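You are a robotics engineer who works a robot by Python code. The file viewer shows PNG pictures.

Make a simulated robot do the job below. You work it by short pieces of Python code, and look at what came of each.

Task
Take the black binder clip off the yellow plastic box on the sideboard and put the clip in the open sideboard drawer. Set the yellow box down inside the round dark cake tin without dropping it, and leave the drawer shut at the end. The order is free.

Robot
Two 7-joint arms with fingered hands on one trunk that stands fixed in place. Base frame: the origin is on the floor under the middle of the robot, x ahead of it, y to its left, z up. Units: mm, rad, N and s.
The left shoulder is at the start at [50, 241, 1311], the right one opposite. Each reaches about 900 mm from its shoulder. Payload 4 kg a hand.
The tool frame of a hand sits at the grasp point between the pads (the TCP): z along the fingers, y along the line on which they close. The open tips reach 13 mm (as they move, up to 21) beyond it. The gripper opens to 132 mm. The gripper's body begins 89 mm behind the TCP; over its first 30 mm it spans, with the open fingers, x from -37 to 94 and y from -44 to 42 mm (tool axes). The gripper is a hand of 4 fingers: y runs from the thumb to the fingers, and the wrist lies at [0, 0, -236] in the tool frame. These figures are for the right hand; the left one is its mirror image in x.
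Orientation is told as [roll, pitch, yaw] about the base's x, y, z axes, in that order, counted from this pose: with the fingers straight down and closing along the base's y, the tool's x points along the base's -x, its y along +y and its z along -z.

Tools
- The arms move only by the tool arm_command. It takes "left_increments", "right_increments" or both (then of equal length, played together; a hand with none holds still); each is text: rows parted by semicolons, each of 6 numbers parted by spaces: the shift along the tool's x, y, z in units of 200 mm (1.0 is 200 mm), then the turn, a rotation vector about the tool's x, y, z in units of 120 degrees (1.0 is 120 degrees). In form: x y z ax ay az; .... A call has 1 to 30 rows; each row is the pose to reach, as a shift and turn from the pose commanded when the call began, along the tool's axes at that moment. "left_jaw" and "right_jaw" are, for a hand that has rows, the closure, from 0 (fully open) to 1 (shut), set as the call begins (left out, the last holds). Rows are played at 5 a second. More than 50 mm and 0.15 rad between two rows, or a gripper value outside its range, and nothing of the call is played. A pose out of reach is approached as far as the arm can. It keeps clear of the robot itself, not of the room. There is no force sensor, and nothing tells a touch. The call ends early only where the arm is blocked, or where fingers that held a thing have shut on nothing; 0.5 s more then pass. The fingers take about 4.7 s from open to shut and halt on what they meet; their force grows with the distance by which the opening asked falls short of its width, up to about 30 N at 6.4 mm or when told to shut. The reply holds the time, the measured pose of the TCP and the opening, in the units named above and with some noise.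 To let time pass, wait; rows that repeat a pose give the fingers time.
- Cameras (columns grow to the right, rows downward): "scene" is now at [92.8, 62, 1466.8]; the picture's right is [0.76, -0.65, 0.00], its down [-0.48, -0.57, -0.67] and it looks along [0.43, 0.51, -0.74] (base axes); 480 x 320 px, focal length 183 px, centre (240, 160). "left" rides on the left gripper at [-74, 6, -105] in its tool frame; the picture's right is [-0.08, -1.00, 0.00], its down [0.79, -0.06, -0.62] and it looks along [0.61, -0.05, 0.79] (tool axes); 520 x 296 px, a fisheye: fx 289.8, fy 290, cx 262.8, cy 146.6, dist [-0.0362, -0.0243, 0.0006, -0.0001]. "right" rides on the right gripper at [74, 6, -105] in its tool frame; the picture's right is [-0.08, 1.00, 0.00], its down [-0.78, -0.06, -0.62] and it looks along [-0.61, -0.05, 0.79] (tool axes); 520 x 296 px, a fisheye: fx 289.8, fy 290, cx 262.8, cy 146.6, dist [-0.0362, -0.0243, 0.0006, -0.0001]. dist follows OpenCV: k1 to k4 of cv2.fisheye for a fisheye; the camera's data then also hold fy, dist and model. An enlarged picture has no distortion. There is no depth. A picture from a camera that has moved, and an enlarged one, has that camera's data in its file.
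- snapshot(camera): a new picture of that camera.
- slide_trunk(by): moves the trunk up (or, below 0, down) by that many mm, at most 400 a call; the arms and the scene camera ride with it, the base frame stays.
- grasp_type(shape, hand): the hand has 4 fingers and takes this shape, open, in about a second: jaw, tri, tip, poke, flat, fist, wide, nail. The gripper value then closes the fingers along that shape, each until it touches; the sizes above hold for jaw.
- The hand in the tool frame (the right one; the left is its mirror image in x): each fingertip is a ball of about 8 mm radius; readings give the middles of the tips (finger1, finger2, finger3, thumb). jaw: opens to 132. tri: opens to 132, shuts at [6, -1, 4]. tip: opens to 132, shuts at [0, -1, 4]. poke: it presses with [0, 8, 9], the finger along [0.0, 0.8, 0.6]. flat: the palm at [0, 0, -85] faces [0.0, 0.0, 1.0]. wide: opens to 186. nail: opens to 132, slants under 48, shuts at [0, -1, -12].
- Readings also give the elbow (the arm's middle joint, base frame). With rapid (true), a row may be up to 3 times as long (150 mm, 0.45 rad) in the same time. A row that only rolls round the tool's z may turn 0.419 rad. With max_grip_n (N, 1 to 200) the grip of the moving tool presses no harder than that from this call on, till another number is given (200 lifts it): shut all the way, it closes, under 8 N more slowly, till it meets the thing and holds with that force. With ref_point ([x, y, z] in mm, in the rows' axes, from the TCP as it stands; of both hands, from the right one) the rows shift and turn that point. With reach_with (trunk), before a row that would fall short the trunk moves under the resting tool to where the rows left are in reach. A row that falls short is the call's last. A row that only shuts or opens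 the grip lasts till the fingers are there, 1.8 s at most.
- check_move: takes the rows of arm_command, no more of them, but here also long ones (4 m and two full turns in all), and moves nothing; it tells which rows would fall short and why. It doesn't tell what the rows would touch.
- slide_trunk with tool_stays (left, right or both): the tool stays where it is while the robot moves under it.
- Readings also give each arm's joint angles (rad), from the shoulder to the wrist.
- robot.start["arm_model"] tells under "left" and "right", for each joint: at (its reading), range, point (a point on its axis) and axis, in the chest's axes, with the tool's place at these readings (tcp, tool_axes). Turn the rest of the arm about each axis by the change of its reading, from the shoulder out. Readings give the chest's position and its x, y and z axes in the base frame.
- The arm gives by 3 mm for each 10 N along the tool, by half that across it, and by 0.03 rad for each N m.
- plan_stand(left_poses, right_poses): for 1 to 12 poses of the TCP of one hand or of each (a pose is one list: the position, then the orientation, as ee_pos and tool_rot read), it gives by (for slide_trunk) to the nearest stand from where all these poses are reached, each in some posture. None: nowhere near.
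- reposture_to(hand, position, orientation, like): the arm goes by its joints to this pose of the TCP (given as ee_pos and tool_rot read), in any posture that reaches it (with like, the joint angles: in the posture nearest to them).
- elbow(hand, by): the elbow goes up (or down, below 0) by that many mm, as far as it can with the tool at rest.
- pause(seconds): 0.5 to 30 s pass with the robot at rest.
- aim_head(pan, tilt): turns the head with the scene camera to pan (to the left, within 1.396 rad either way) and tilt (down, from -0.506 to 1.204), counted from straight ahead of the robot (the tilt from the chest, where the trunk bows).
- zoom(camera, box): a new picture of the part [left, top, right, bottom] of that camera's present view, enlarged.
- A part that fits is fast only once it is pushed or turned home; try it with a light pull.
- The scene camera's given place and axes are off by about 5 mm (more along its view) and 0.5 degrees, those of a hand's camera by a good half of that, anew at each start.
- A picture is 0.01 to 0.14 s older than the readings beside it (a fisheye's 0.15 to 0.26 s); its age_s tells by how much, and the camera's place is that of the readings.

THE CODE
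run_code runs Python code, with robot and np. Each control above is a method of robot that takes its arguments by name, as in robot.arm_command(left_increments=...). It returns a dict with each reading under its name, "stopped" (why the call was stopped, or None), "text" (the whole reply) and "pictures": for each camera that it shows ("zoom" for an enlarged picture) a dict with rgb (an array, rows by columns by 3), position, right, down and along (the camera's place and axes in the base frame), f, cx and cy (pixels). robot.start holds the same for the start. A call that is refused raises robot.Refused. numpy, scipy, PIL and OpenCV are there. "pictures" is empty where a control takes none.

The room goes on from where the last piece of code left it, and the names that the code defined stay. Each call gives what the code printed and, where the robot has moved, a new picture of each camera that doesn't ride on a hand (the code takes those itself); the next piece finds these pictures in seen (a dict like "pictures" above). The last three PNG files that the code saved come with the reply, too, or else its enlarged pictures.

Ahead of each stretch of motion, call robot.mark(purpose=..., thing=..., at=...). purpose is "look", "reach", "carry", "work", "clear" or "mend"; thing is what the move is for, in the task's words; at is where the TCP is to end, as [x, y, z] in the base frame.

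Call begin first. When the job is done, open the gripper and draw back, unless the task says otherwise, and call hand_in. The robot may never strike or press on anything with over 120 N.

Request:
begin()

```text
The code runs in /workdir/runs/start0.
time: 0.0
left_ee_pos: [395.7, 508.0, 1361.4]
left_tool_rot: [0.0, -0.001, 0.0]
left_finger_gap: 131.7
left_shape: jaw
left_fingertips: [[-23.5, 74.2, 5.8], [0.0, 74.0, 5.1], [23.6, 74.2, 4.4], [0.7, -75.8, 4.4]]
left_joint angles: [2.653, -0.082, -1.058, 1.515, 0.464, -1.452, 0.518]
left_elbow: [225.0, 237.9, 1609.1]
right_ee_pos: [381.0, 76.0, 1314.3]
right_tool_rot: [0.0, -0.001, 0.001]
right_finger_gap: 132.0
right_shape: jaw
right_fingertips: [[23.6, 74.2, 4.7], [-0.2, 73.5, 5.7], [-22.8, 74.2, 5.2], [-0.5, -75.1, 3.5]]
right_joint angles: [2.585, -0.021, 1.108, 1.534, -0.497, -1.349, -0.41]
right_elbow: [242.0, -205.6, 1594.2]
trunk travel left (down, up): [-322.0, 30.0]
chest position: [30.3, 0.2, 1310.3]
chest axes: [[1.0, -0.0002, -0.0007], [0.0002, 1.0, 0.0], [0.0007, 0.0, 1.0]]
head pan, tilt: [0.869, 0.836]
at 0 s; pictures: scene
```

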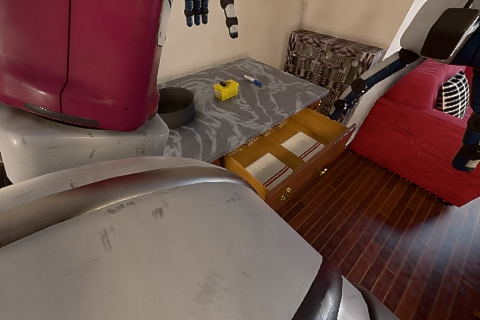

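```python
import os, json
from PIL import Image
print({k:(v if k not in ('pictures',) else None) for k,v in robot.start.items()})
p=robot.start['pictures']['scene']
print({k:v for k,v in p.items() if k!='rgb'})
def save(pic,name,scale=1):
    im=Image.fromarray(pic['rgb'])
    if scale!=1: im=im.resize((int(im.width*scale),int(im.height*scale)),Image.LANCZOS)
    im.save(name)
z1=robot.zoom(camera='scene',box=[140,40,380,220])['pictures']['zoom']; save(z1,'z1.png')
print({k:v for k,v in z1.items() if k!='rgb'}, z1['rgb'].shape)
l0=robot.snapshot(camera='left')['pictures']['left']; save(l0,'l0.png',2)
r0=robot.snapshot(camera='right')['pictures']['right']; save(r0,'r0.png',2)
print({k:v for k,v in l0.items() if k!='rgb'})
print({k:v for k,v in r0.items() if k!='rgb'})
```

```text
{'stopped': None, 'text': 'time: 0.0\nleft_ee_pos: [395.7, 508.0, 1361.4]\nleft_tool_rot: [0.0, -0.001, 0.0]\nleft_finger_gap: 131.7\nleft_shape: jaw\nleft_fingertips: [[-23.5, 74.2, 5.8], [0.0, 74.0, 5.1], [23.6, 74.2, 4.4], [0.7, -75.8, 4.4]]\nleft_joint angles: [2.653, -0.082, -1.058, 1.515, 0.464, -1.452, 0.518]\nleft_elbow: [225.0, 237.9, 1609.1]\nright_ee_pos: [381.0, 76.0, 1314.3]\nright_tool_rot: [0.0, -0.001, 0.001]\nright_finger_gap: 132.0\nright_shape: jaw\nright_fingertips: [[23.6, 74.2, 4.7], [-0.2, 73.5, 5.7], [-22.8, 74.2, 5.2], [-0.5, -75.1, 3.5]]\nright_joint angles: [2.585, -0.021, 1.108, 1.534, -0.497, -1.349, -0.41]\nright_elbow: [242.0, -205.6, 1594.2]\ntrunk travel left (down, up): [-322.0, 30.0]\nchest position: [30.3, 0.2, 1310.3]\nchest axes: [[1.0, -0.0002, -0.0007], [0.0002, 1.0, 0.0], [0.0007, 0.0, 1.0]]\nhead pan, tilt: [0.869, 0.836]', 'time': 0.0, 'left_ee_pos': [395.7, 508.0, 1361.4], 'left_tool_rot': [0.0, -0.001, 0.0], 'left_finger_gap': 131.7, 'left_shape': 'jaw',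 'left_fingertips': [[-23.5, 74.2, 5.8], [0.0, 74.0, 5.1], [23.6, 74.2, 4.4], [0.7, -75.8, 4.4]], 'left_joint angles': [2.653, -0.082, -1.058, 1.515, 0.464, -1.452, 0.518], 'left_elbow': [225.0, 237.9, 1609.1], 'right_ee_pos': [381.0, 76.0, 1314.3], 'right_tool_rot': [0.0, -0.001, 0.001], 'right_finger_gap': 132.0, 'right_shape': 'jaw', 'right_fingertips': [[23.6, 74.2, 4.7], [-0.2, 73.5, 5.7], [-22.8, 74.2, 5.2], [-0.5, -75.1, 3.5]], 'right_joint angles': [2.585, -0.021, 1.108, 1.534, -0.497, -1.349, -0.41], 'right_elbow': [242.0, -205.6, 1594.2], 'trunk travel left (down, up)': [-322.0, 30.0], 'chest position': [30.3, 0.2, 1310.3], 'chest axes': [[1.0, -0.0002, -0.0007], [0.0002, 1.0, 0.0], [0.0007, 0.0, 1.0]], 'head pan, tilt': [0.869, 0.836], 'pictures': None, 'arm_model': {'left': {'at': [2.65238, -0.08151, -1.05697, 1.51425, 0.46496, -1.45159, 0.51906], 'range': [[-1.15192, 2.96706], [-0.40143, 2.56563], [-2.56563, 2.56563], [0.03491, 2.51327], [-2.86234, 2.86234], [-2.00713, 2.00713], [-3.00197, 3.00197]], 'point': [[20.0, 170.2, 0.0], [20.0, 241.2, 0.0], [68.2, 232.8, 90.6], [195.0, 239.6, 296.8], [258.3, 323.0, 311.8], [364.5, 508.7, 286.3], [364.6, 508.7, 231.3]], 'axis': [[0.0, -1.0, 0.0], [-0.8827, 0.0, 0.4699], [-0.4683, 0.0815, -0.8798], [-0.7499, 0.4899, 0.4446], [-0.4929, -0.862, 0.1183], [0.8681, -0.4964, 0.0007], [-0.0009, -0.0002, 1.0]], 'slides': [False, False, False, False, False, False, False], 'tcp': [364.8, 508.8, 50.0], 'tool_axes': [[-1.0, 0.0004, -0.0009], [0.0004, 1.0, 0.0002], [0.0009, 0.0002, -1.0]]}, 'right': {'at': [2.58431, -0.02042, 1.10759, 1.53362, -0.49812, -1.34844, -0.40963], 'range': [[-1.15192, 2.96706], [-0.40143, 2.56563], [-2.56563, 2.56563], [0.03491, 2.51327], [-2.86234, 2.86234], [-2.00713, 2.00713], [-3.00197, 3.00197]], 'point':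 [[20.0, -170.2, 0.0], [20.0, -241.2, 0.0], [74.4, -239.1, 87.4], [212.7, -207.0, 283.6], [267.8, -116.7, 287.3], [351.6, 76.0, 239.9], [351.6, 76.0, 184.9]], 'axis': [[0.0, -1.0, 0.0], [0.8487, 0.0, -0.5289], [0.5288, 0.0204, 0.8485], [-0.7641, 0.4467, 0.4654], [0.3889, 0.8946, -0.2201], [0.9172, -0.3985, 0.0008], [0.0009, 0.0, -1.0]], 'slides': [False, False, False, False, False, False, False], 'tcp': [351.8, 76.0, 3.5], 'tool_axes': [[-1.0, 0.0003, -0.0009], [0.0003, 1.0, 0.0], [0.0009, 0.0, -1.0]]}}}
{'position': array([  92.8,   62. , 1466.8]), 'right': array([ 0.7631, -0.6462,  0.    ]), 'down': array([-0.4794, -0.5661, -0.6706]), 'along': array([ 0.4334,  0.5118, -0.7418]), 'f': 183.2, 'cx': 240.0, 'cy': 160.0, 'age_s': 0.026}
{'position': array([  92.8,   62. , 1466.8]), 'right': array([ 0.7631, -0.6462,  0.    ]), 'down': array([-0.4794, -0.5661, -0.6706]), 'along': array([ 0.4334,  0.5118, -0.7418]), 'f': 325.7, 'cx': 204.4, 'cy': 213.3, 'age_s': 0.026} (320, 480, 3)
{'position': array([ 470.4,  514.4, 1465.7]), 'right': array([ 0.0792, -0.9968, -0.0014]), 'down': array([-0.7846, -0.0632,  0.6167]), 'along': array([-0.6149, -0.0478, -0.7871]), 'f': 289.8, 'cx': 262.8, 'cy': 146.6, 'fy': 290.0, 'dist': array([-0.0362, -0.0243,  0.0006, -0.0001]), 'model': 'fisheye', 'age_s': 0.22}
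{'position': array([ 307.8,   82.3, 1418.6]), 'right': array([ 0.0782,  0.997 , -0.0012]), 'down': array([ 0.785 , -0.0608,  0.6164]), 'along': array([ 0.6146, -0.0492, -0.7874]), 'f': 289.8, 'cx': 262.8, 'cy': 146.6, 'fy': 290.0, 'dist': array([-0.0362, -0.0243,  0.0006, -0.0001]), 'model': 'fisheye', 'age_s': 0.186}
at 0 s; pictures: z1.png, l0.png, r0.png
```

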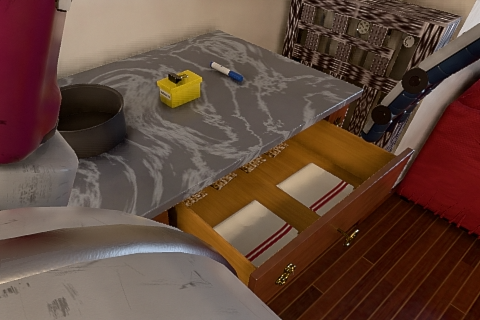

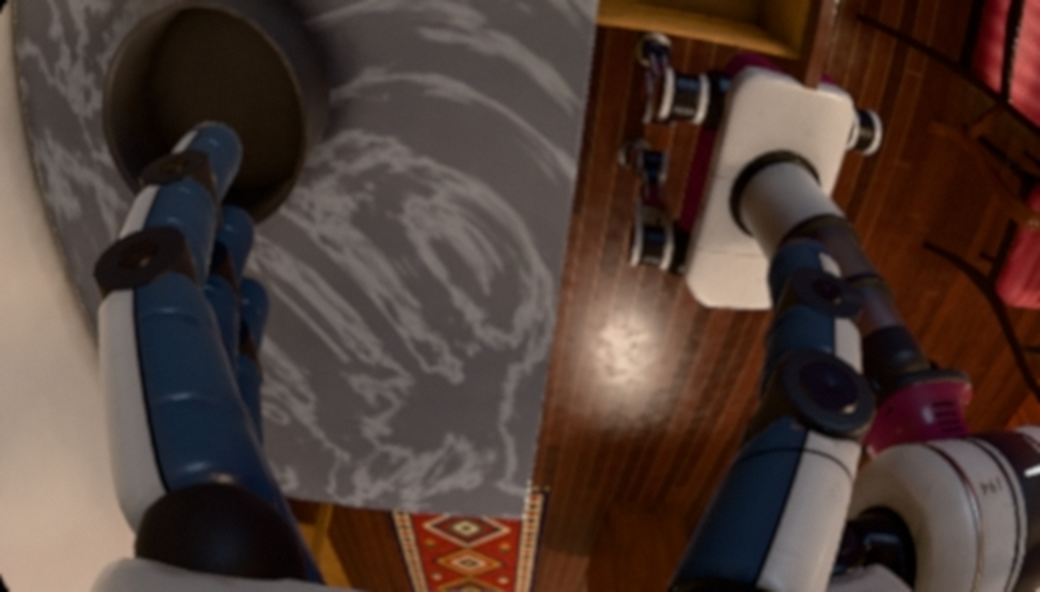

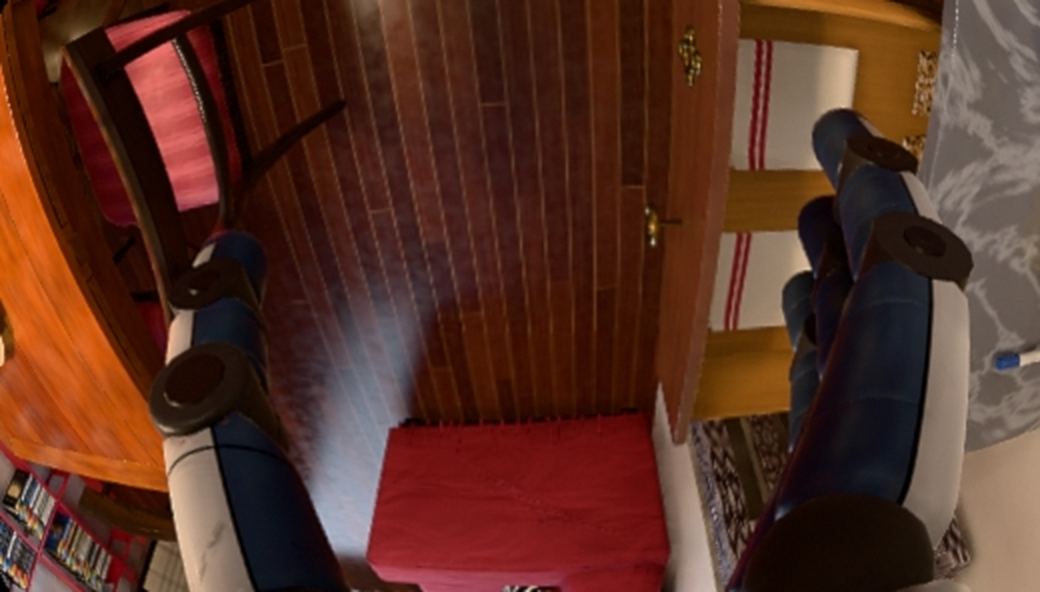

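```python
def zoom(cam,box,name=None,scale=2):
    z=robot.zoom(camera=cam,box=box)['pictures']['zoom']
    if name: save(z,name,scale)
    return z
zb=zoom('scene',[202,72,250,104],'z1.png')
zb2=zoom('scene',[150,60,270,140],'z2.png')
zd=zoom('scene',[210,100,375,210],'z3.png')
for z in (zb,zb2,zd): print({k:v for k,v in z.items() if k!='rgb'})
```

```text
{'position': array([  92.8,   62. , 1466.8]), 'right': array([ 0.7631, -0.6462,  0.    ]), 'down': array([-0.4794, -0.5661, -0.6706]), 'along': array([ 0.4334,  0.5118, -0.7418]), 'f': 1831.9, 'cx': 380.0, 'cy': 880.0, 'age_s': 0.026}
{'position': array([  92.8,   62. , 1466.8]), 'right': array([ 0.7631, -0.6462,  0.    ]), 'down': array([-0.4794, -0.5661, -0.6706]), 'along': array([ 0.4334,  0.5118, -0.7418]), 'f': 732.7, 'cx': 360.0, 'cy': 400.0, 'age_s': 0.026}
{'position': array([  92.8,   62. , 1466.8]), 'right': array([ 0.7631, -0.6462,  0.    ]), 'down': array([-0.4794, -0.5661, -0.6706]), 'along': array([ 0.4334,  0.5118, -0.7418]), 'f': 532.9, 'cx': 87.3, 'cy': 174.5, 'age_s': 0.026}
at 0 s; pictures: z1.png, z2.png, z3.png
```

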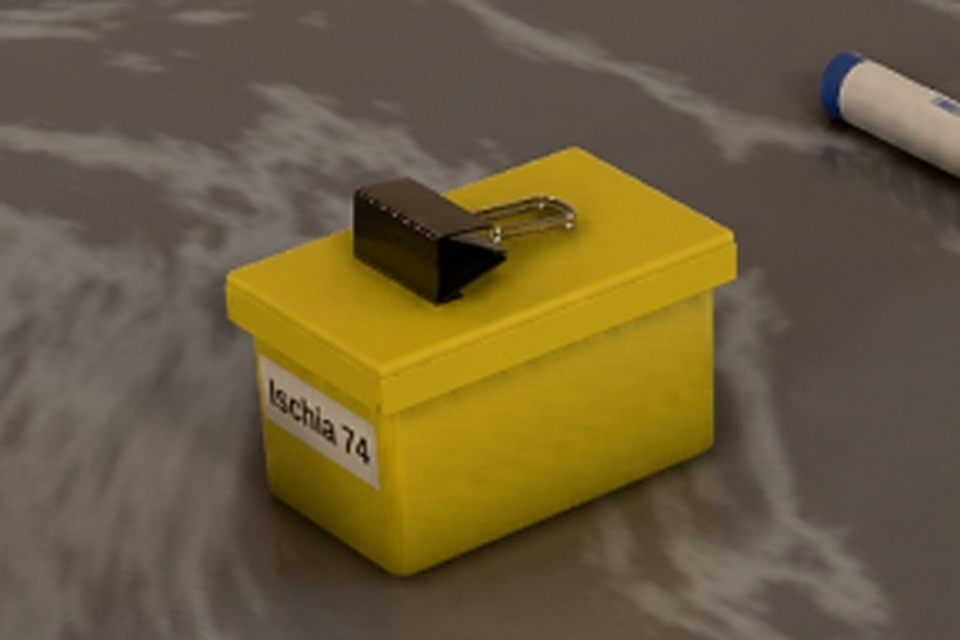

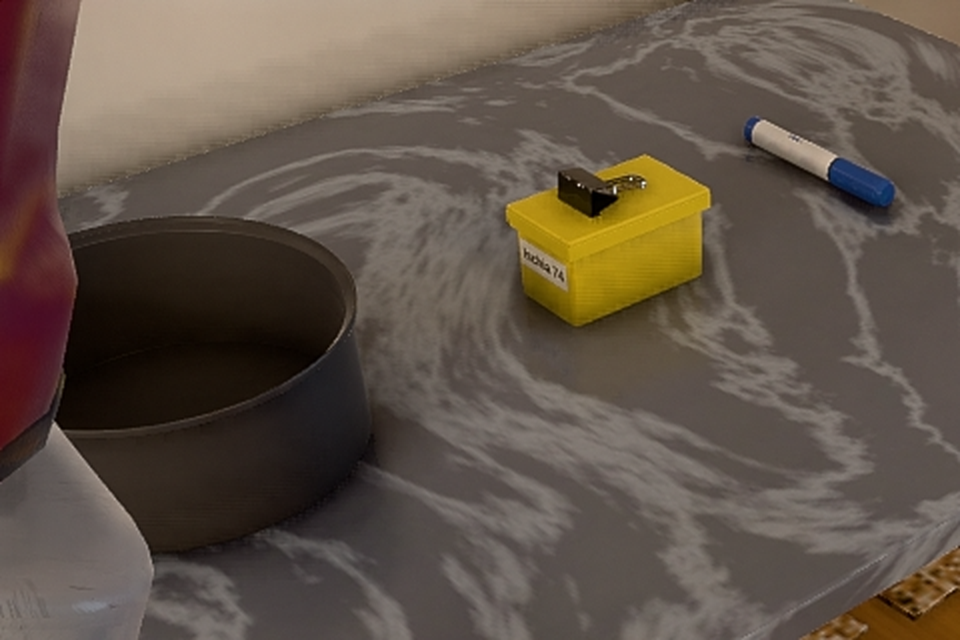

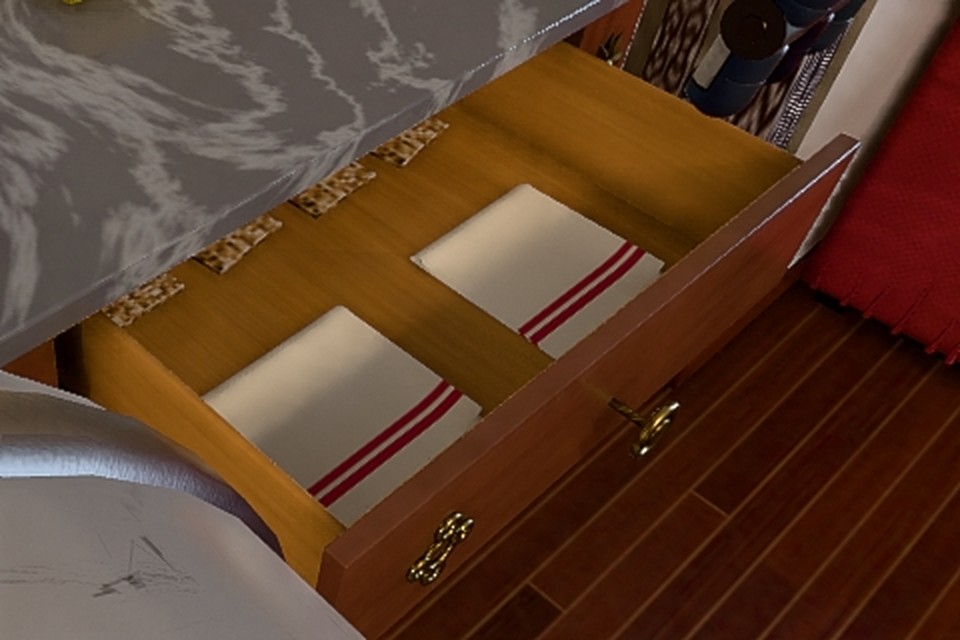

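```python
import cv2
def ray(p,u,v):
    if p.get('model')=='fisheye':
        K=np.array([[p['f'],0,p['cx']],[0,p['fy'],p['cy']],[0,0,1.]])
        x,y=cv2.fisheye.undistortPoints(np.array([[[u,v]]],float),K,np.array(p['dist'],float))[0,0]
    else:
        x=(u-p['cx'])/p['f']; y=(v-p['cy'])/p.get('fy',p['f'])
    d=p['along']+x*p['right']+y*p['down']
    return np.array(p['position'],float), d/np.linalg.norm(d)
def proj(p,P):
    d=np.array(P,float)-p['position']; c=np.array([d@p['right'],d@p['down'],d@p['along']])
    if p.get('model')=='fisheye':
        K=np.array([[p['f'],0,p['cx']],[0,p['fy'],p['cy']],[0,0,1.]])
        r=np.hypot(c[0],c[1]); th=np.arctan2(r,c[2]); k=p['dist']
        td=th*(1+k[0]*th**2+k[1]*th**4+k[2]*th**6+k[3]*th**8)
        return np.array([p['cx']+p['f']*td*c[0]/r,p['cy']+p['fy']*td*c[1]/r])
    return np.array([p['cx']+p['f']*c[0]/c[2],p['cy']+p.get('fy',p['f'])*c[1]/c[2]])
def onz(p,u,v,z):
    o,d=ray(p,u,v); return o+d*(z-o[2])/d[2]
def tri(*obs):
    A=np.zeros((3,3));b=np.zeros(3);R=[]
    for p,u,v in obs:
        o,d=ray(p,u,v);M=np.eye(3)-np.outer(d,d);A+=M;b+=M@o;R.append((o,M))
    P=np.linalg.solve(A,b)
    return P,[round(float(np.linalg.norm(M@(P-o))),1) for o,M in R]
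np.set_printoptions(precision=3,suppress=True)
rz1=zoom('right',[300,0,520,147],'z1.png')
rz2=zoom('right',[300,100,520,247],'z2.png')
lz1=zoom('left',[20,0,240,147],'z3.png')
for z in (rz1,rz2,lz1): print({k:v for k,v in z.items() if k!='rgb'},z['rgb'].shape)
```

```text
{'position': array([ 307.8,   82.3, 1418.6]), 'right': array([ 0.078,  0.997, -0.001]), 'down': array([ 0.785, -0.061,  0.616]), 'along': array([ 0.615, -0.049, -0.787]), 'f': 319.7, 'cx': -41.5, 'cy': 419.3, 'age_s': 0.186} (520, 520, 3)
{'position': array([ 307.8,   82.3, 1418.6]), 'right': array([ 0.078,  0.997, -0.001]), 'down': array([ 0.785, -0.061,  0.616]), 'along': array([ 0.615, -0.049, -0.787]), 'f': 378.1, 'cx': -49.2, 'cy': 196.1, 'age_s': 0.186} (520, 520, 3)
{'position': array([ 470.4,  514.4, 1465.7]), 'right': array([ 0.079, -0.997, -0.001]), 'down': array([-0.785, -0.063,  0.617]), 'along': array([-0.615, -0.048, -0.787]), 'f': 366.8, 'cx': 548.7, 'cy': 425.0, 'age_s': 0.22} (520, 520, 3)
at 0 s; pictures: z1.png, z2.png, z3.png
```

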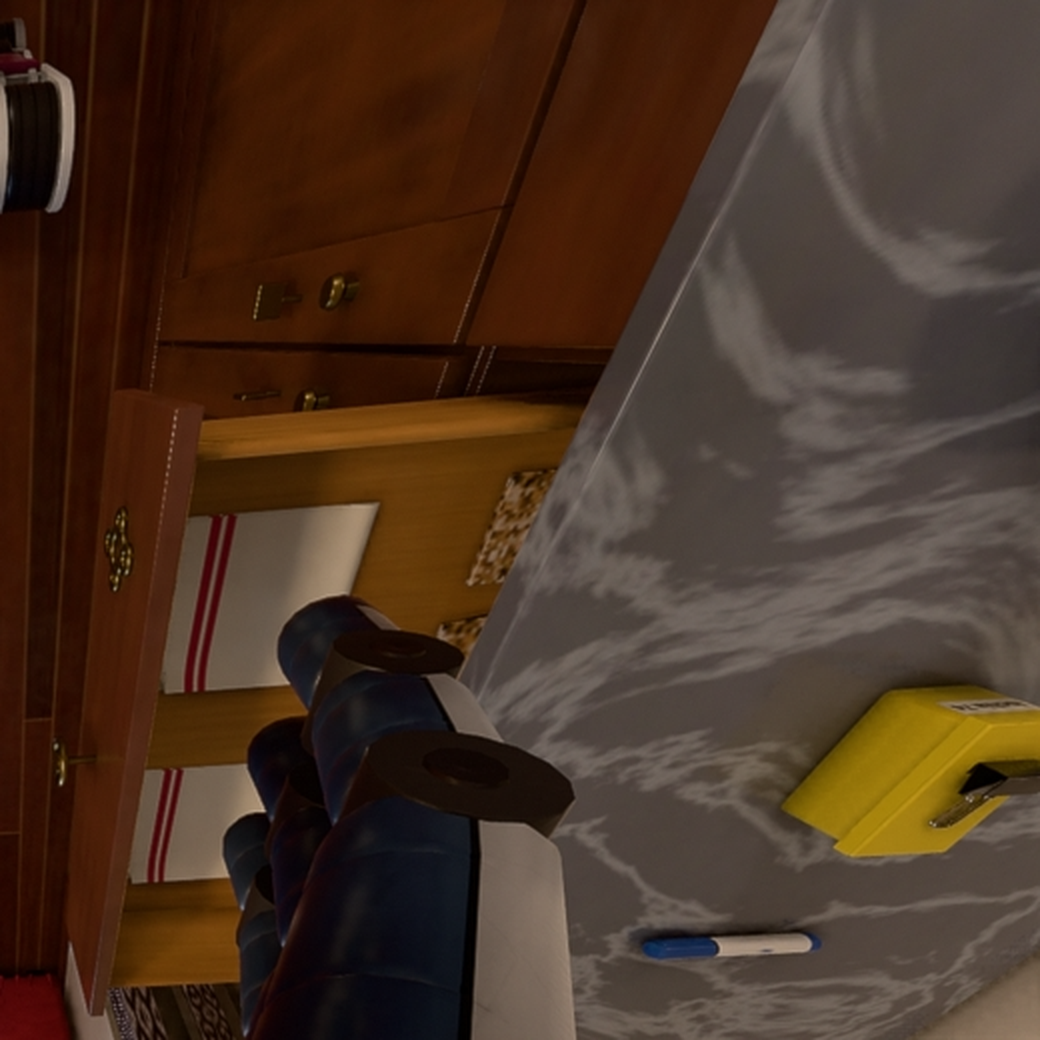

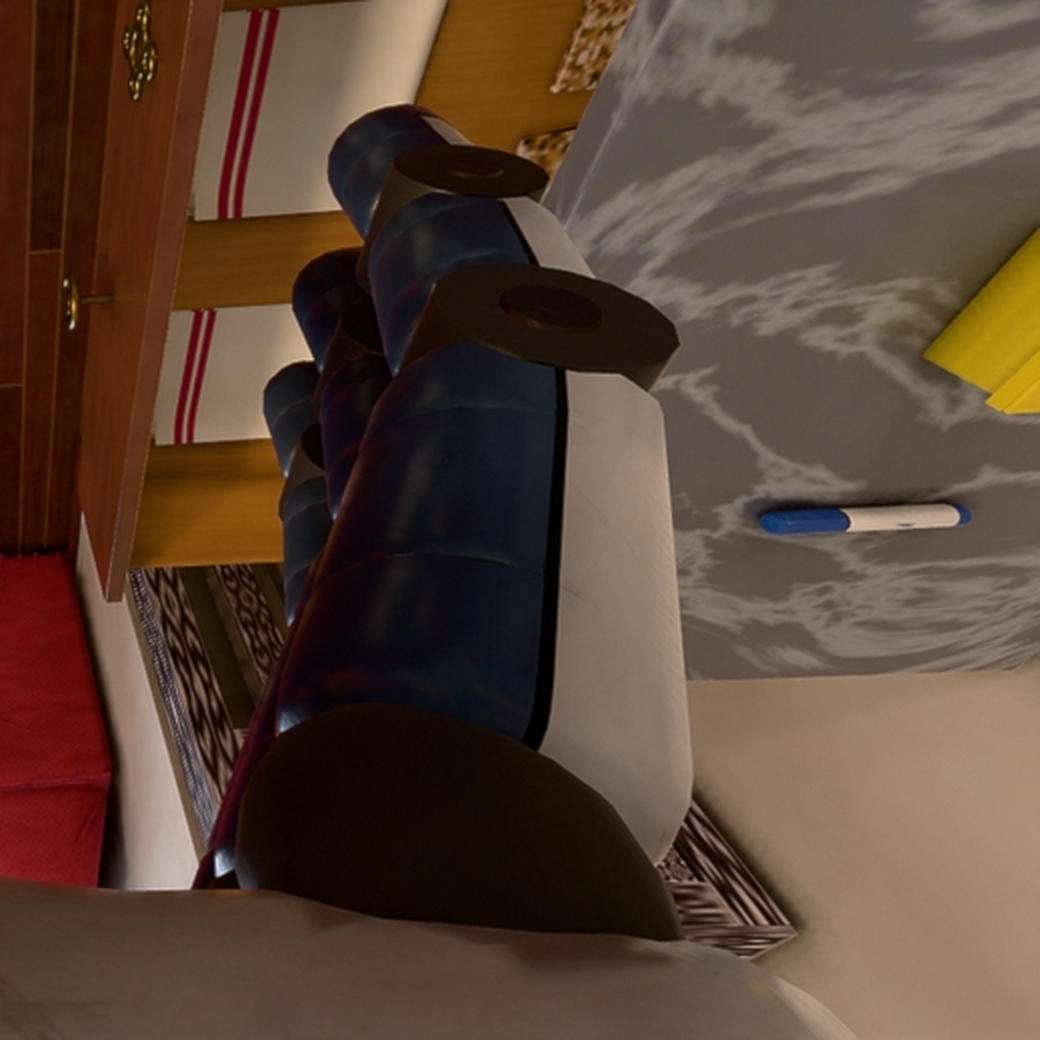

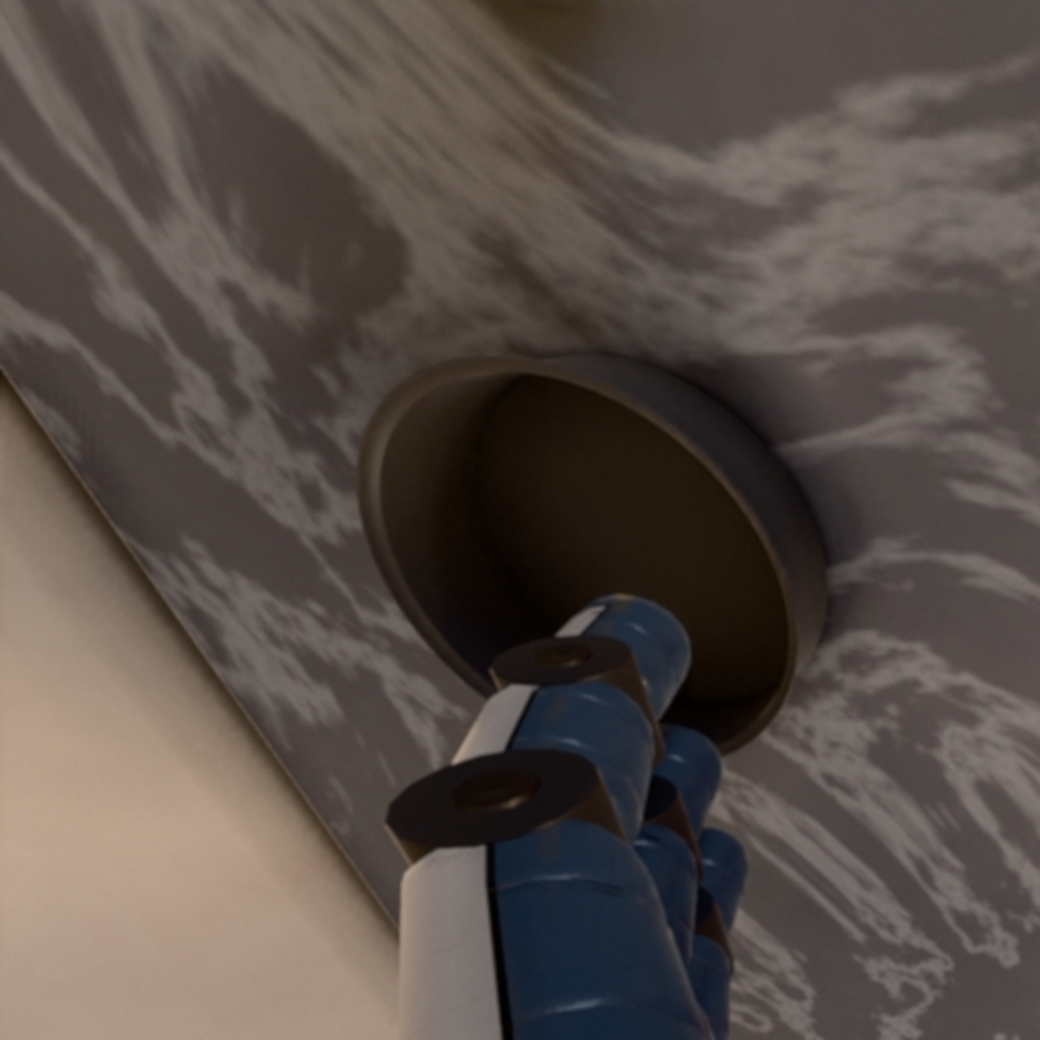

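```python
def T(name,*obs):
    P,e=tri(*[(p,u/2,v/2) for p,u,v in obs]); print(name,P.round(1),e); return P
T('box bot near',(zb,400,577),(rz1,890,690))
T('box bot right',(zb,713,447),(rz1,782,807))
T('lid right',(zb,735,235),(rz1,848,856))
T('lid far',(zb,577,147),(rz1,942,852))
T('pen cap',(zb2,890,197),(rz2,763,522))
T('pen end',(zb2,748,127),(rz2,968,514))
T('knob',(zd,657,428),(rz1,60,762))
T('knob base',(zd,612,402),(rz1,93,760))
T('orn',(zd,441,548),(rz1,118,548))
T('front near out',(zd,345,565),(rz1,180,402))
T('front near in',(zd,325,548),(rz1,203,406))
T('front far out',(zd,860,143),(rz1,90,1013))
T('front far in',(zd,842,133),(rz1,105,1013))
T('towel',(zd,201,398),(rz1,380,503))
T('coaster',(zd,186,285),(rz1,468,585))
for b in ([480,30,520,70],[440,0,520,80]):
    try:
        z=zoom('right',b,'z1.png');print({k:v for k,v in z.items() if k!='rgb'})
    except Exception as e: print(e)
rz3=z
lz2=zoom('left',[0,0,520,296],'z2.png');print({k:v for k,v in lz2.items() if k!='rgb'})
lz3=zoom('left',[260,0,520,147],'z3.png');print({k:v for k,v in lz3.items() if k!='rgb'})
```

```text
box bot near [553.7 743.5 998.7] [3.4, 3.4]
box bot right [655.  745.4 997.1] [3.7, 3.7]
lid right [ 662.4  744.7 1050. ] [3.0, 3.0]
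lid far [ 661.7  806.6 1051.5] [3.5, 3.5]
pen cap [821.9 741.7 997.1] [2.6, 2.6]
pen end [ 811.4  879.2 1005.3] [4.8, 4.8]
knob [644.4 194.6 879.5] [1.0, 1.0]
knob base [653.5 231.4 865.4] [0.0, 0.0]
orn [446.7 224.9 893. ] [1.0, 1.0]
front near out [348.1 227.2 978.3] [1.6, 1.6]
front near in [351.9 243.9 969.8] [1.4, 1.4]
front far out [945.7 234.9 953.4] [0.5, 0.5]
front far in [939.4 249.6 958.6] [1.4, 1.4]
towel [441.8 445.  841.7] [2.5, 2.5]
coaster [515.  547.3 839. ] [2.4, 2.4]
{'position': array([ 307.8,   82.3, 1418.6]), 'right': array([ 0.078,  0.997, -0.001]), 'down': array([ 0.785, -0.061,  0.616]), 'along': array([ 0.615, -0.049, -0.787]), 'f': 941.6, 'cx': -959.8, 'cy': 763.9, 'age_s': 0.186}
{'position': array([ 307.8,   82.3, 1418.6]), 'right': array([ 0.078,  0.997, -0.001]), 'down': array([ 0.785, -0.061,  0.616]), 'along': array([ 0.615, -0.049, -0.787]), 'f': 510.5, 'cx': -376.6, 'cy': 585.8, 'age_s': 0.186}
{'position': array([ 470.4,  514.4, 1465.7]), 'right': array([ 0.079, -0.997, -0.001]), 'down': array([-0.785, -0.063,  0.617]), 'along': array([-0.615, -0.048, -0.787]), 'f': 121.3, 'cx': 259.8, 'cy': 259.8, 'age_s': 0.22}
{'position': array([ 470.4,  514.4, 1465.7]), 'right': array([ 0.079, -0.997, -0.001]), 'down': array([-0.785, -0.063,  0.617]), 'along': array([-0.615, -0.048, -0.787]), 'f': 294.3, 'cx': 3.0, 'cy': 406.7, 'age_s': 0.22}
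at 0 s; pictures: z1.png, z2.png, z3.png
```

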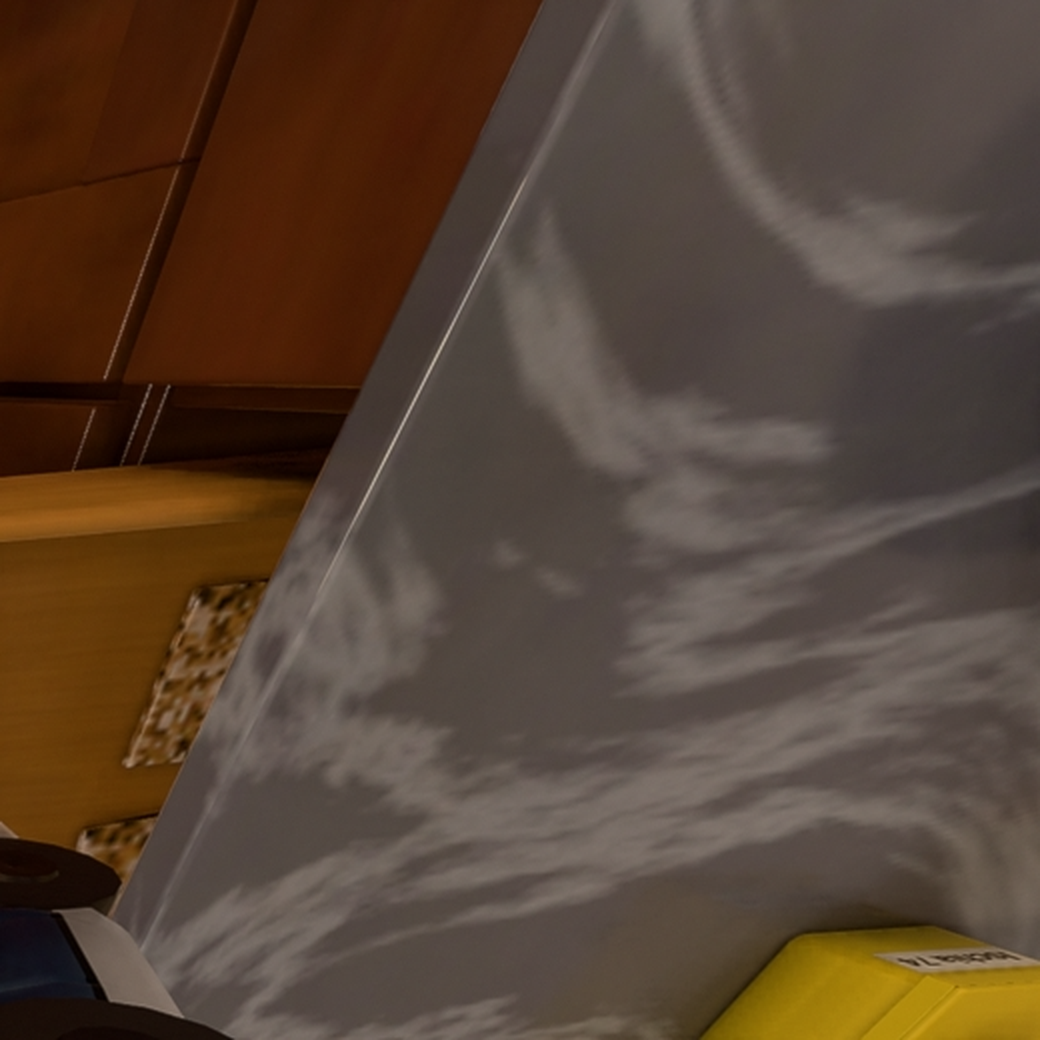

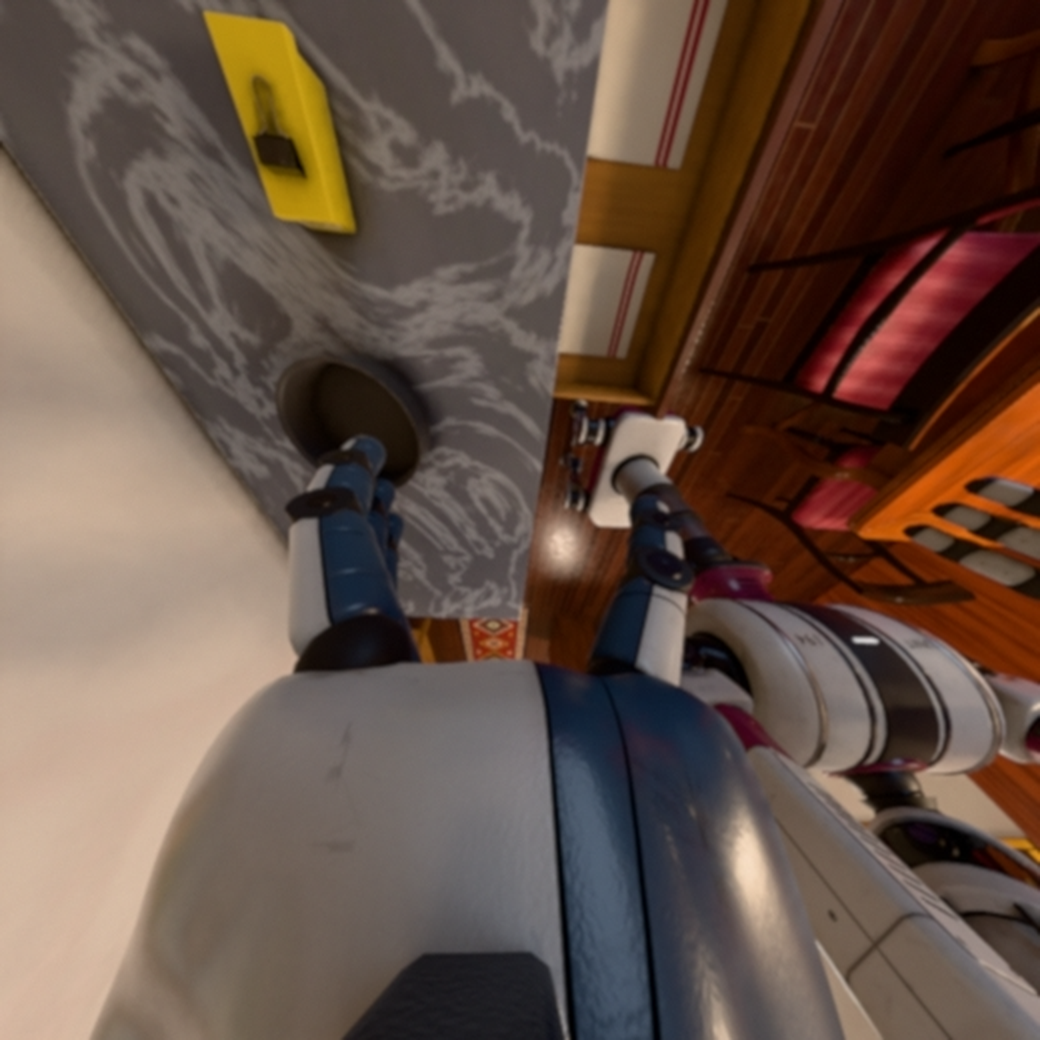

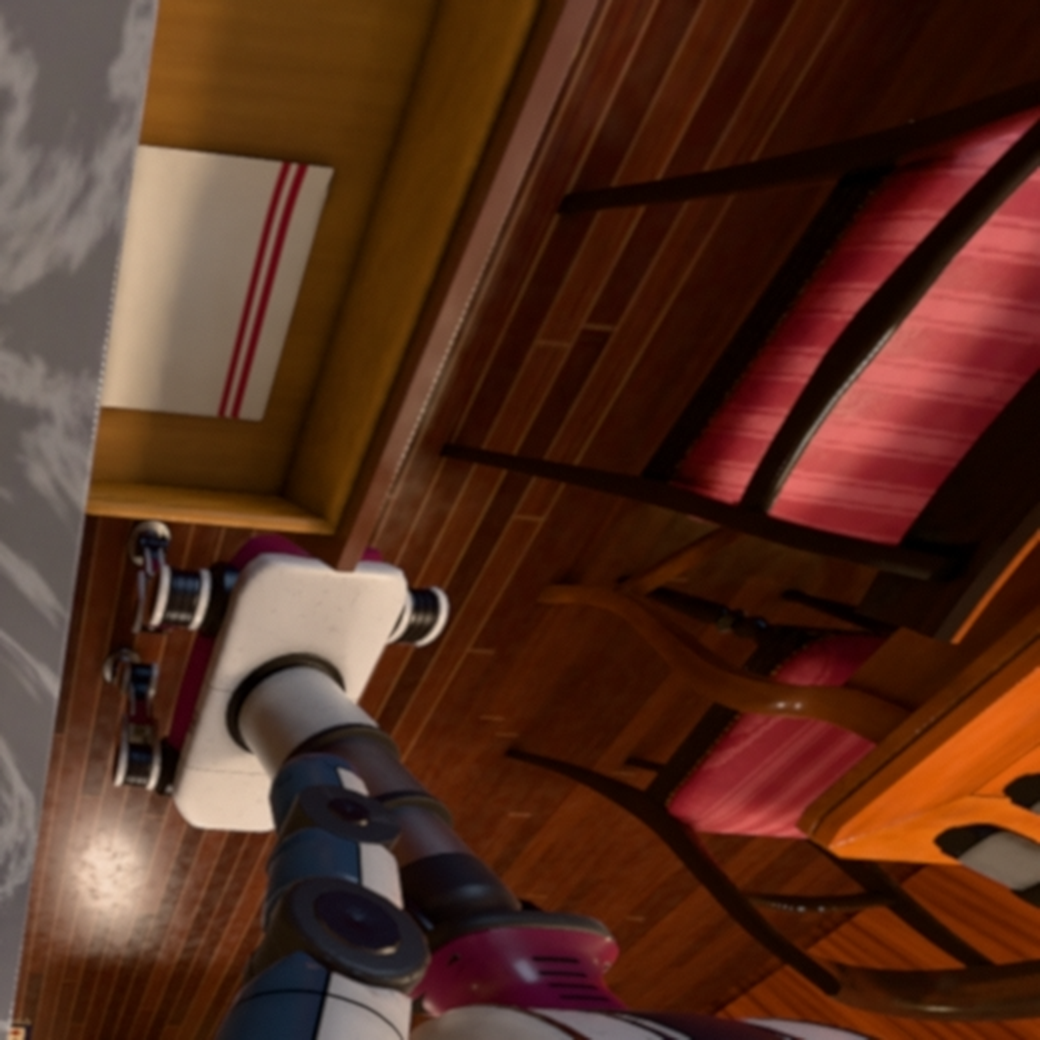

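```python
T('box bot near',(zb,400,577),(rz1,890,690),(lz2,356,233))
T('box bot right',(zb,713,447),(rz1,782,807),(lz2,325,88))
T('lid right',(zb,735,235),(rz1,848,856),(lz2,285,23))
T('lid far',(zb,577,147),(rz1,942,852),(lz2,204,12))
T('lid left',(zb,227,275),(lz2,274,216))
T('front near out',(zd,345,565),(rz1,180,402),(lz3,355,570))
T('front near in',(zd,325,548),(rz1,203,406),(lz3,337,568))
def crop(p,box,name,s=6):
    im=Image.fromarray(p['rgb']).crop(box); im=im.resize((im.width*s,im.height*s),Image.BICUBIC); im.save(name)
crop(lz2,(85,0,205,130),'z1.png',8)
zt=zoom('scene',[150,80,225,130],'z2.png')
zc=zoom('scene',[214,77,238,93],'z3.png')
```

```text
box bot near [ 546.8  727.6 1008.3] [4.3, 4.0, 2.6]
box bot right [ 642.9  725.5 1009.6] [4.8, 4.3, 2.1]
lid right [ 648.9  722.4 1062.4] [4.7, 3.6, 2.6]
lid far [ 649.   784.6 1062.5] [4.5, 4.2, 1.9]
lid left [ 544.5  789.1 1056.6] [1.7, 1.7]
front near out [351.5 227.7 974. ] [1.4, 4.0, 4.6]
front near in [352.7 242.  972.6] [2.2, 2.5, 3.7]
at 0 s; pictures: z1.png, z2.png, z3.png
```

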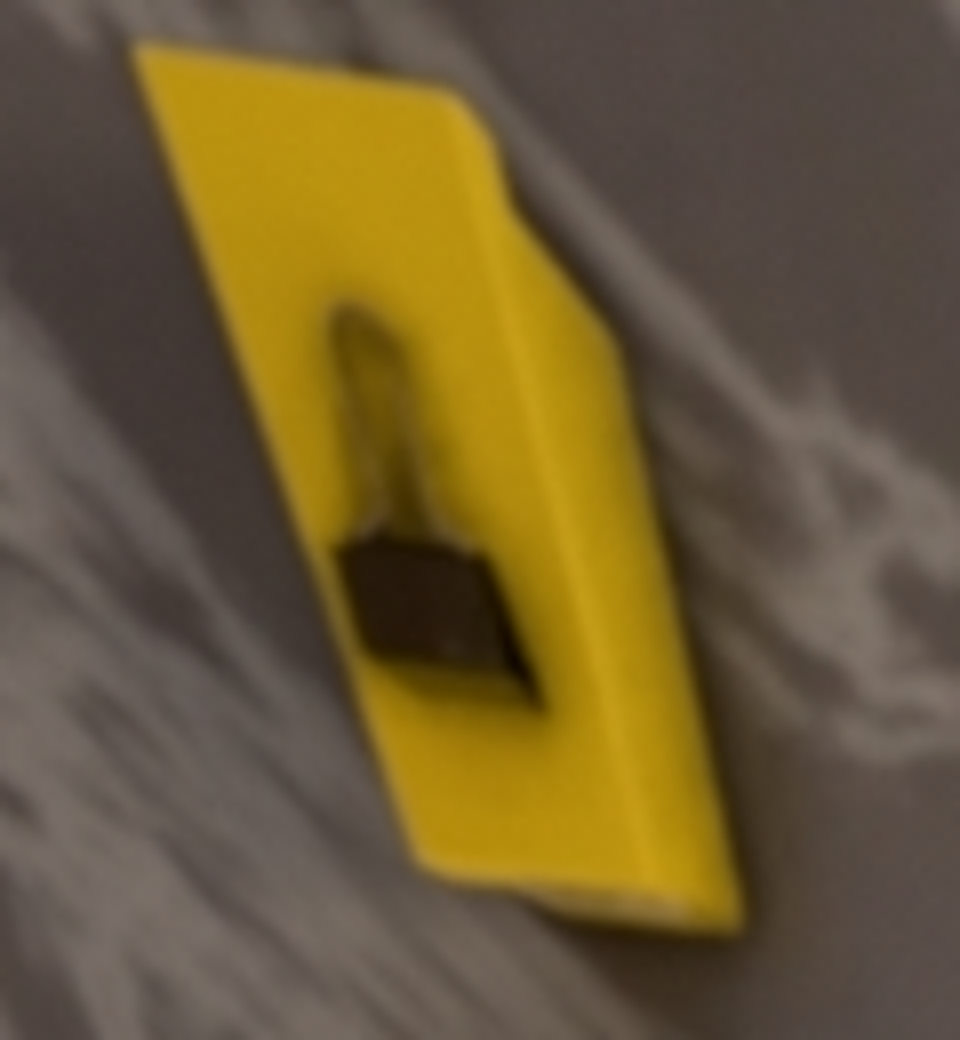

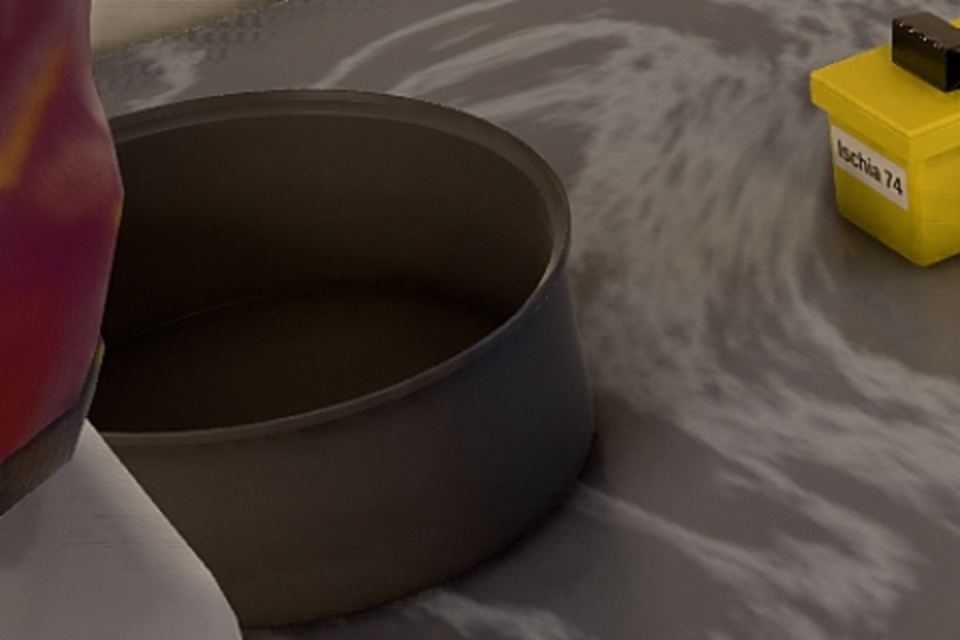

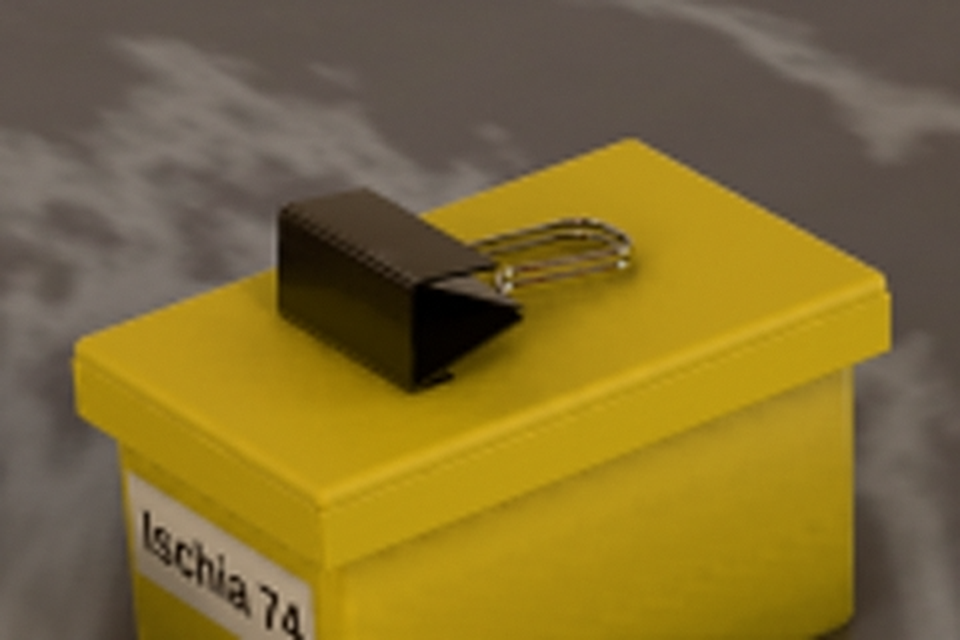

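```python
from scipy.optimize import least_squares
from scipy.spatial.transform import Rotation as Rot
def corr(p,e):
    q=dict(p); A=np.array([p['right'],p['down'],p['along']]).T
    B=A@Rot.from_rotvec(e[3:]).as_matrix()
    q['position']=p['position']+A@e[:3]; q['right'],q['down'],q['along']=B.T
    return q
L=lambda X,Y:('left',lz2,85+X/8,Y/8)
S=lambda p,X,Y:('scene',p,X/2,Y/2)
R_=lambda p,X,Y:('right',p,X/2,Y/2)
L_=lambda p,X,Y:('left',p,X/2,Y/2)
pts={
'bn':[S(zb,400,577),R_(rz1,890,690),L(745,932)],
'br':[S(zb,713,447),R_(rz1,782,807),L(620,345)],
'lr':[S(zb,735,235),R_(rz1,848,856),L(455,90)],
'lf':[S(zb,577,147),R_(rz1,942,852),L(133,42)],
'll':[S(zb,227,275),L(420,868)],
'ln':[S(zb,383,372),R_(rz3,957,988),L(655,885)],
'cb':[S(zc,413,393),L(545,712)],
'ct':[S(zc,415,285),L(497,667)],
'ctf':[S(zc,279,210),L(370,655)],
'ctip':[S(zc,523,313),L(485,552)],
'ch':[S(zc,620,235),L(345,305)],
'fno':[S(zd,345,565),R_(rz1,180,402),L_(lz3,355,570)],
'fni':[S(zd,325,548),R_(rz1,203,406),L_(lz3,337,568)],
'ffo':[S(zd,860,143),R_(rz1,90,1013)],
'ffi':[S(zd,842,133),R_(rz1,105,1013)],
'knob':[S(zd,657,428),R_(rz1,60,762)],
'kb':[S(zd,612,402),R_(rz1,93,760)],
'orn':[S(zd,441,548),R_(rz1,118,548)],
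'tw':[S(zd,201,398),R_(rz1,380,503)],
'st1':[S(zd,445,382),R_(rz1,202,690),L_(lz3,287,163)],
'st2':[S(zd,458,392),R_(rz1,188,691),L_(lz3,303,165)],
'st3':[S(zd,521,332),R_(rz1,180,769),L_(lz2,656,166)],
'co':[S(zd,186,285),R_(rz1,468,585)],
'pc':[S(zb2,890,197),R_(rz2,763,522)],
}
names=list(pts); cams=['scene','left','right']
x0=np.concatenate([np.zeros(18)]+[tri(*[o[1:] for o in pts[n]])[0] for n in names])
def res(x):
    E={c:x[6*i:6*i+6] for i,c in enumerate(cams)}; P={n:x[18+3*i:21+3*i] for i,n in enumerate(names)}
    r=[]
    for c in cams:
        s=1 if c=='scene' else .6
        r+=list(E[c][:3]/(4*s))+list(E[c][3:]/(0.007*s))
    for n in names:
        for c,p,u,v in pts[n]:
            o,d=ray(corr(p,E[c]),u,v); w=P[n]-o
            r+=list(np.cross(d,w)/np.linalg.norm(w)/0.0015)
    for a,b in [('bn','br'),('lr','lf'),('lr','ll'),('lr','ln'),('lr','cb'),('fno','ffo'),('fni','ffi'),('fno','fni'),('st1','st2'),('st1','st3'),('ct','ctf')]:
        r.append((P[a][2]-P[b][2])/0.7)
    return np.array(r)
sol=least_squares(res,x0,loss='soft_l1',x_scale='jac')
E={c:sol.x[6*i:6*i+6] for i,c in enumerate(cams)}; P={n:sol.x[18+3*i:21+3*i] for i,n in enumerate(names)}
print(sol.cost,E)
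for n in names: print(n,P[n].round(1))
# tin
zt_c=corr(zt,E['scene']); lz1_c=corr(lz1,E['left'])
rim_s=[(110,120),(200,97),(310,89),(420,98),(500,126),(555,172),(571,225),(555,285),(490,348),(400,395),(300,427),(200,443),(110,445)]
rim_l=[(358,480),(375,412),(420,370),(480,355),(550,362),(640,403),(720,470),(775,550),(798,640),(785,705),(730,755),(480,692),(420,630),(375,555)]
def r2(x):
    return [np.linalg.norm(onz(p,u/2,v/2,x[2])[:2]-x[:2])-x[3] for p,l in ((zt_c,rim_s),(lz1_c,rim_l)) for u,v in l]
s2=least_squares(r2,[300,750,1080,100]);print('tin rim',s2.x,s2.fun.round(1))
ztop=P['bn'][2]
for p,l in ((zt_c,[(595,430),(560,505),(480,565),(380,605),(250,628)]),(lz1_c,[(828,590),(800,490),(740,415),(660,367)])):
    for u,v in l:
        q=onz(p,u/2,v/2,ztop);print(q.round(1),np.linalg.norm(q[:2]-s2.x[:2]).round(1))
print('edge')
for p,c,l in ((rz1,'right',[(830,0),(660,330),(600,450),(480,700)]),(zd,'scene',[(600,5),(500,60),(20,340)]),(lz3,'left',[(157,0),(100,410),(15,1000)]),(lz1,'left',[(0,370),(400,930)])):
    for u,v in l: print(c,onz(corr(p,E[c]),u/2,v/2,ztop).round(1))
```

```text
16.681903537025256 {'scene': array([ 1.084, -0.45 ,  1.074,  0.002,  0.002,  0.001]), 'left': array([-0.725,  3.805, -0.451, -0.001, -0.002,  0.004]), 'right': array([-0.569, -0.179,  2.354,  0.001, -0.001, -0.004])}
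bn [ 546.5  725.8 1008.7]
br [ 643.7  724.4 1008.7]
lr [ 649.8  722.4 1061.2]
lf [ 650.   784.7 1061.2]
ll [ 542.9  785.1 1061.3]
ln [ 544.4  723.2 1061.1]
cb [ 571.7  739.7 1061.3]
ct [ 573.2  738.9 1078.1]
ctf [ 572.5  768.4 1078.1]
ctip [ 592.6  739.8 1067.4]
ch [ 623.3  756.7 1063.9]
fno [350.5 226.3 977. ]
fni [351.3 240.4 976.7]
ffo [910.3 226.3 977. ]
ffi [911.9 242.3 976.8]
knob [633.7 190.4 894.7]
kb [641.9 225.6 881.7]
orn [443.9 221.  902.6]
tw [438.3 436.  853.7]
st1 [587.3 326.  856.3]
st2 [587.2 313.5 856.4]
st3 [674.8 322.8 855.8]
co [508.9 534.5 852.9]
pc [ 803.1  718.9 1010.4]
tin rim [ 314.288  770.332 1080.475  106.539] [ 0.9  2.8  1.8  2.   0.7 -0.4 -0.8  1.2  1.8  1.7  1.9  1.7  1.4 -0.5
 -0.4 -0.4 -0.7 -0.6 -1.5 -2.  -2.  -2.  -1.  -0.8 -1.5 -2.1 -1.2]
[ 396.5  711.3 1008.7] 101.2
[ 364.9  681.2 1008.7] 102.5
[ 328.5  669.5 1008.7] 101.9
[ 294.1  671.5 1008.7] 100.9
[ 257.8  687.2 1008.7] 100.5
[ 300.5  671.  1008.7] 100.3
[ 357.3  678.4 1008.7] 101.5
[ 392.9  704.4 1008.7] 102.6
[ 412.1  741.4 1008.7] 102.0
edge
right [ 230.3  450.6 1008.7]
right [ 333.3  448.7 1008.7]
right [ 384.9  448.8 1008.7]
right [ 533.9  452.3 1008.7]
scene [ 877.3  443.1 1008.7]
scene [ 749.5  445.3 1008.7]
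scene [ 299.6  442.5 1008.7]
left [ 604.2  453.3 1008.7]
left [ 442.4  452.4 1008.7]
left [-204.2  452.6 1008.7]
left [ 384.6 1088.5 1008.7]
left [ -26.7 1087.8 1008.7]
at 0 s; pictures: none, as the robot has not moved
```

```python
R0=np.diag([-1.,1,-1])
def rpy2R(o): return Rot.from_euler('xyz',o).as_matrix()@R0
def R2rpy(R): return Rot.from_matrix(R@R0.T).as_euler('xyz')
d2r=np.pi/180
for pitch in (0,-15,-25,-35,-45):
    for roll in (0,10):
        o=[roll*d2r,pitch*d2r,0]
        r=robot.plan_stand(left_poses=[[579,754,1075]+o,[579,754,1150]+o,[597,754,1045]+o])
        print(pitch,roll,rpy2R(o)[:,2],r['text'])
```

```text
0 0 [ 0.  0. -1.] by: None
0 10 [ 0.     0.174 -0.985] by: None
-15 0 [ 0.259  0.    -0.966] by: None
-15 10 [ 0.255  0.174 -0.951] by: None
-25 0 [ 0.423  0.    -0.906] by: None
-25 10 [ 0.416  0.174 -0.893] by: None
-35 0 [ 0.574  0.    -0.819] by: None
-35 10 [ 0.565  0.174 -0.807] by: -200.0
-45 0 [ 0.707  0.    -0.707] by: -200.0
-45 10 [ 0.696  0.174 -0.696] by: -200.0
at 0 s; pictures: scene
```

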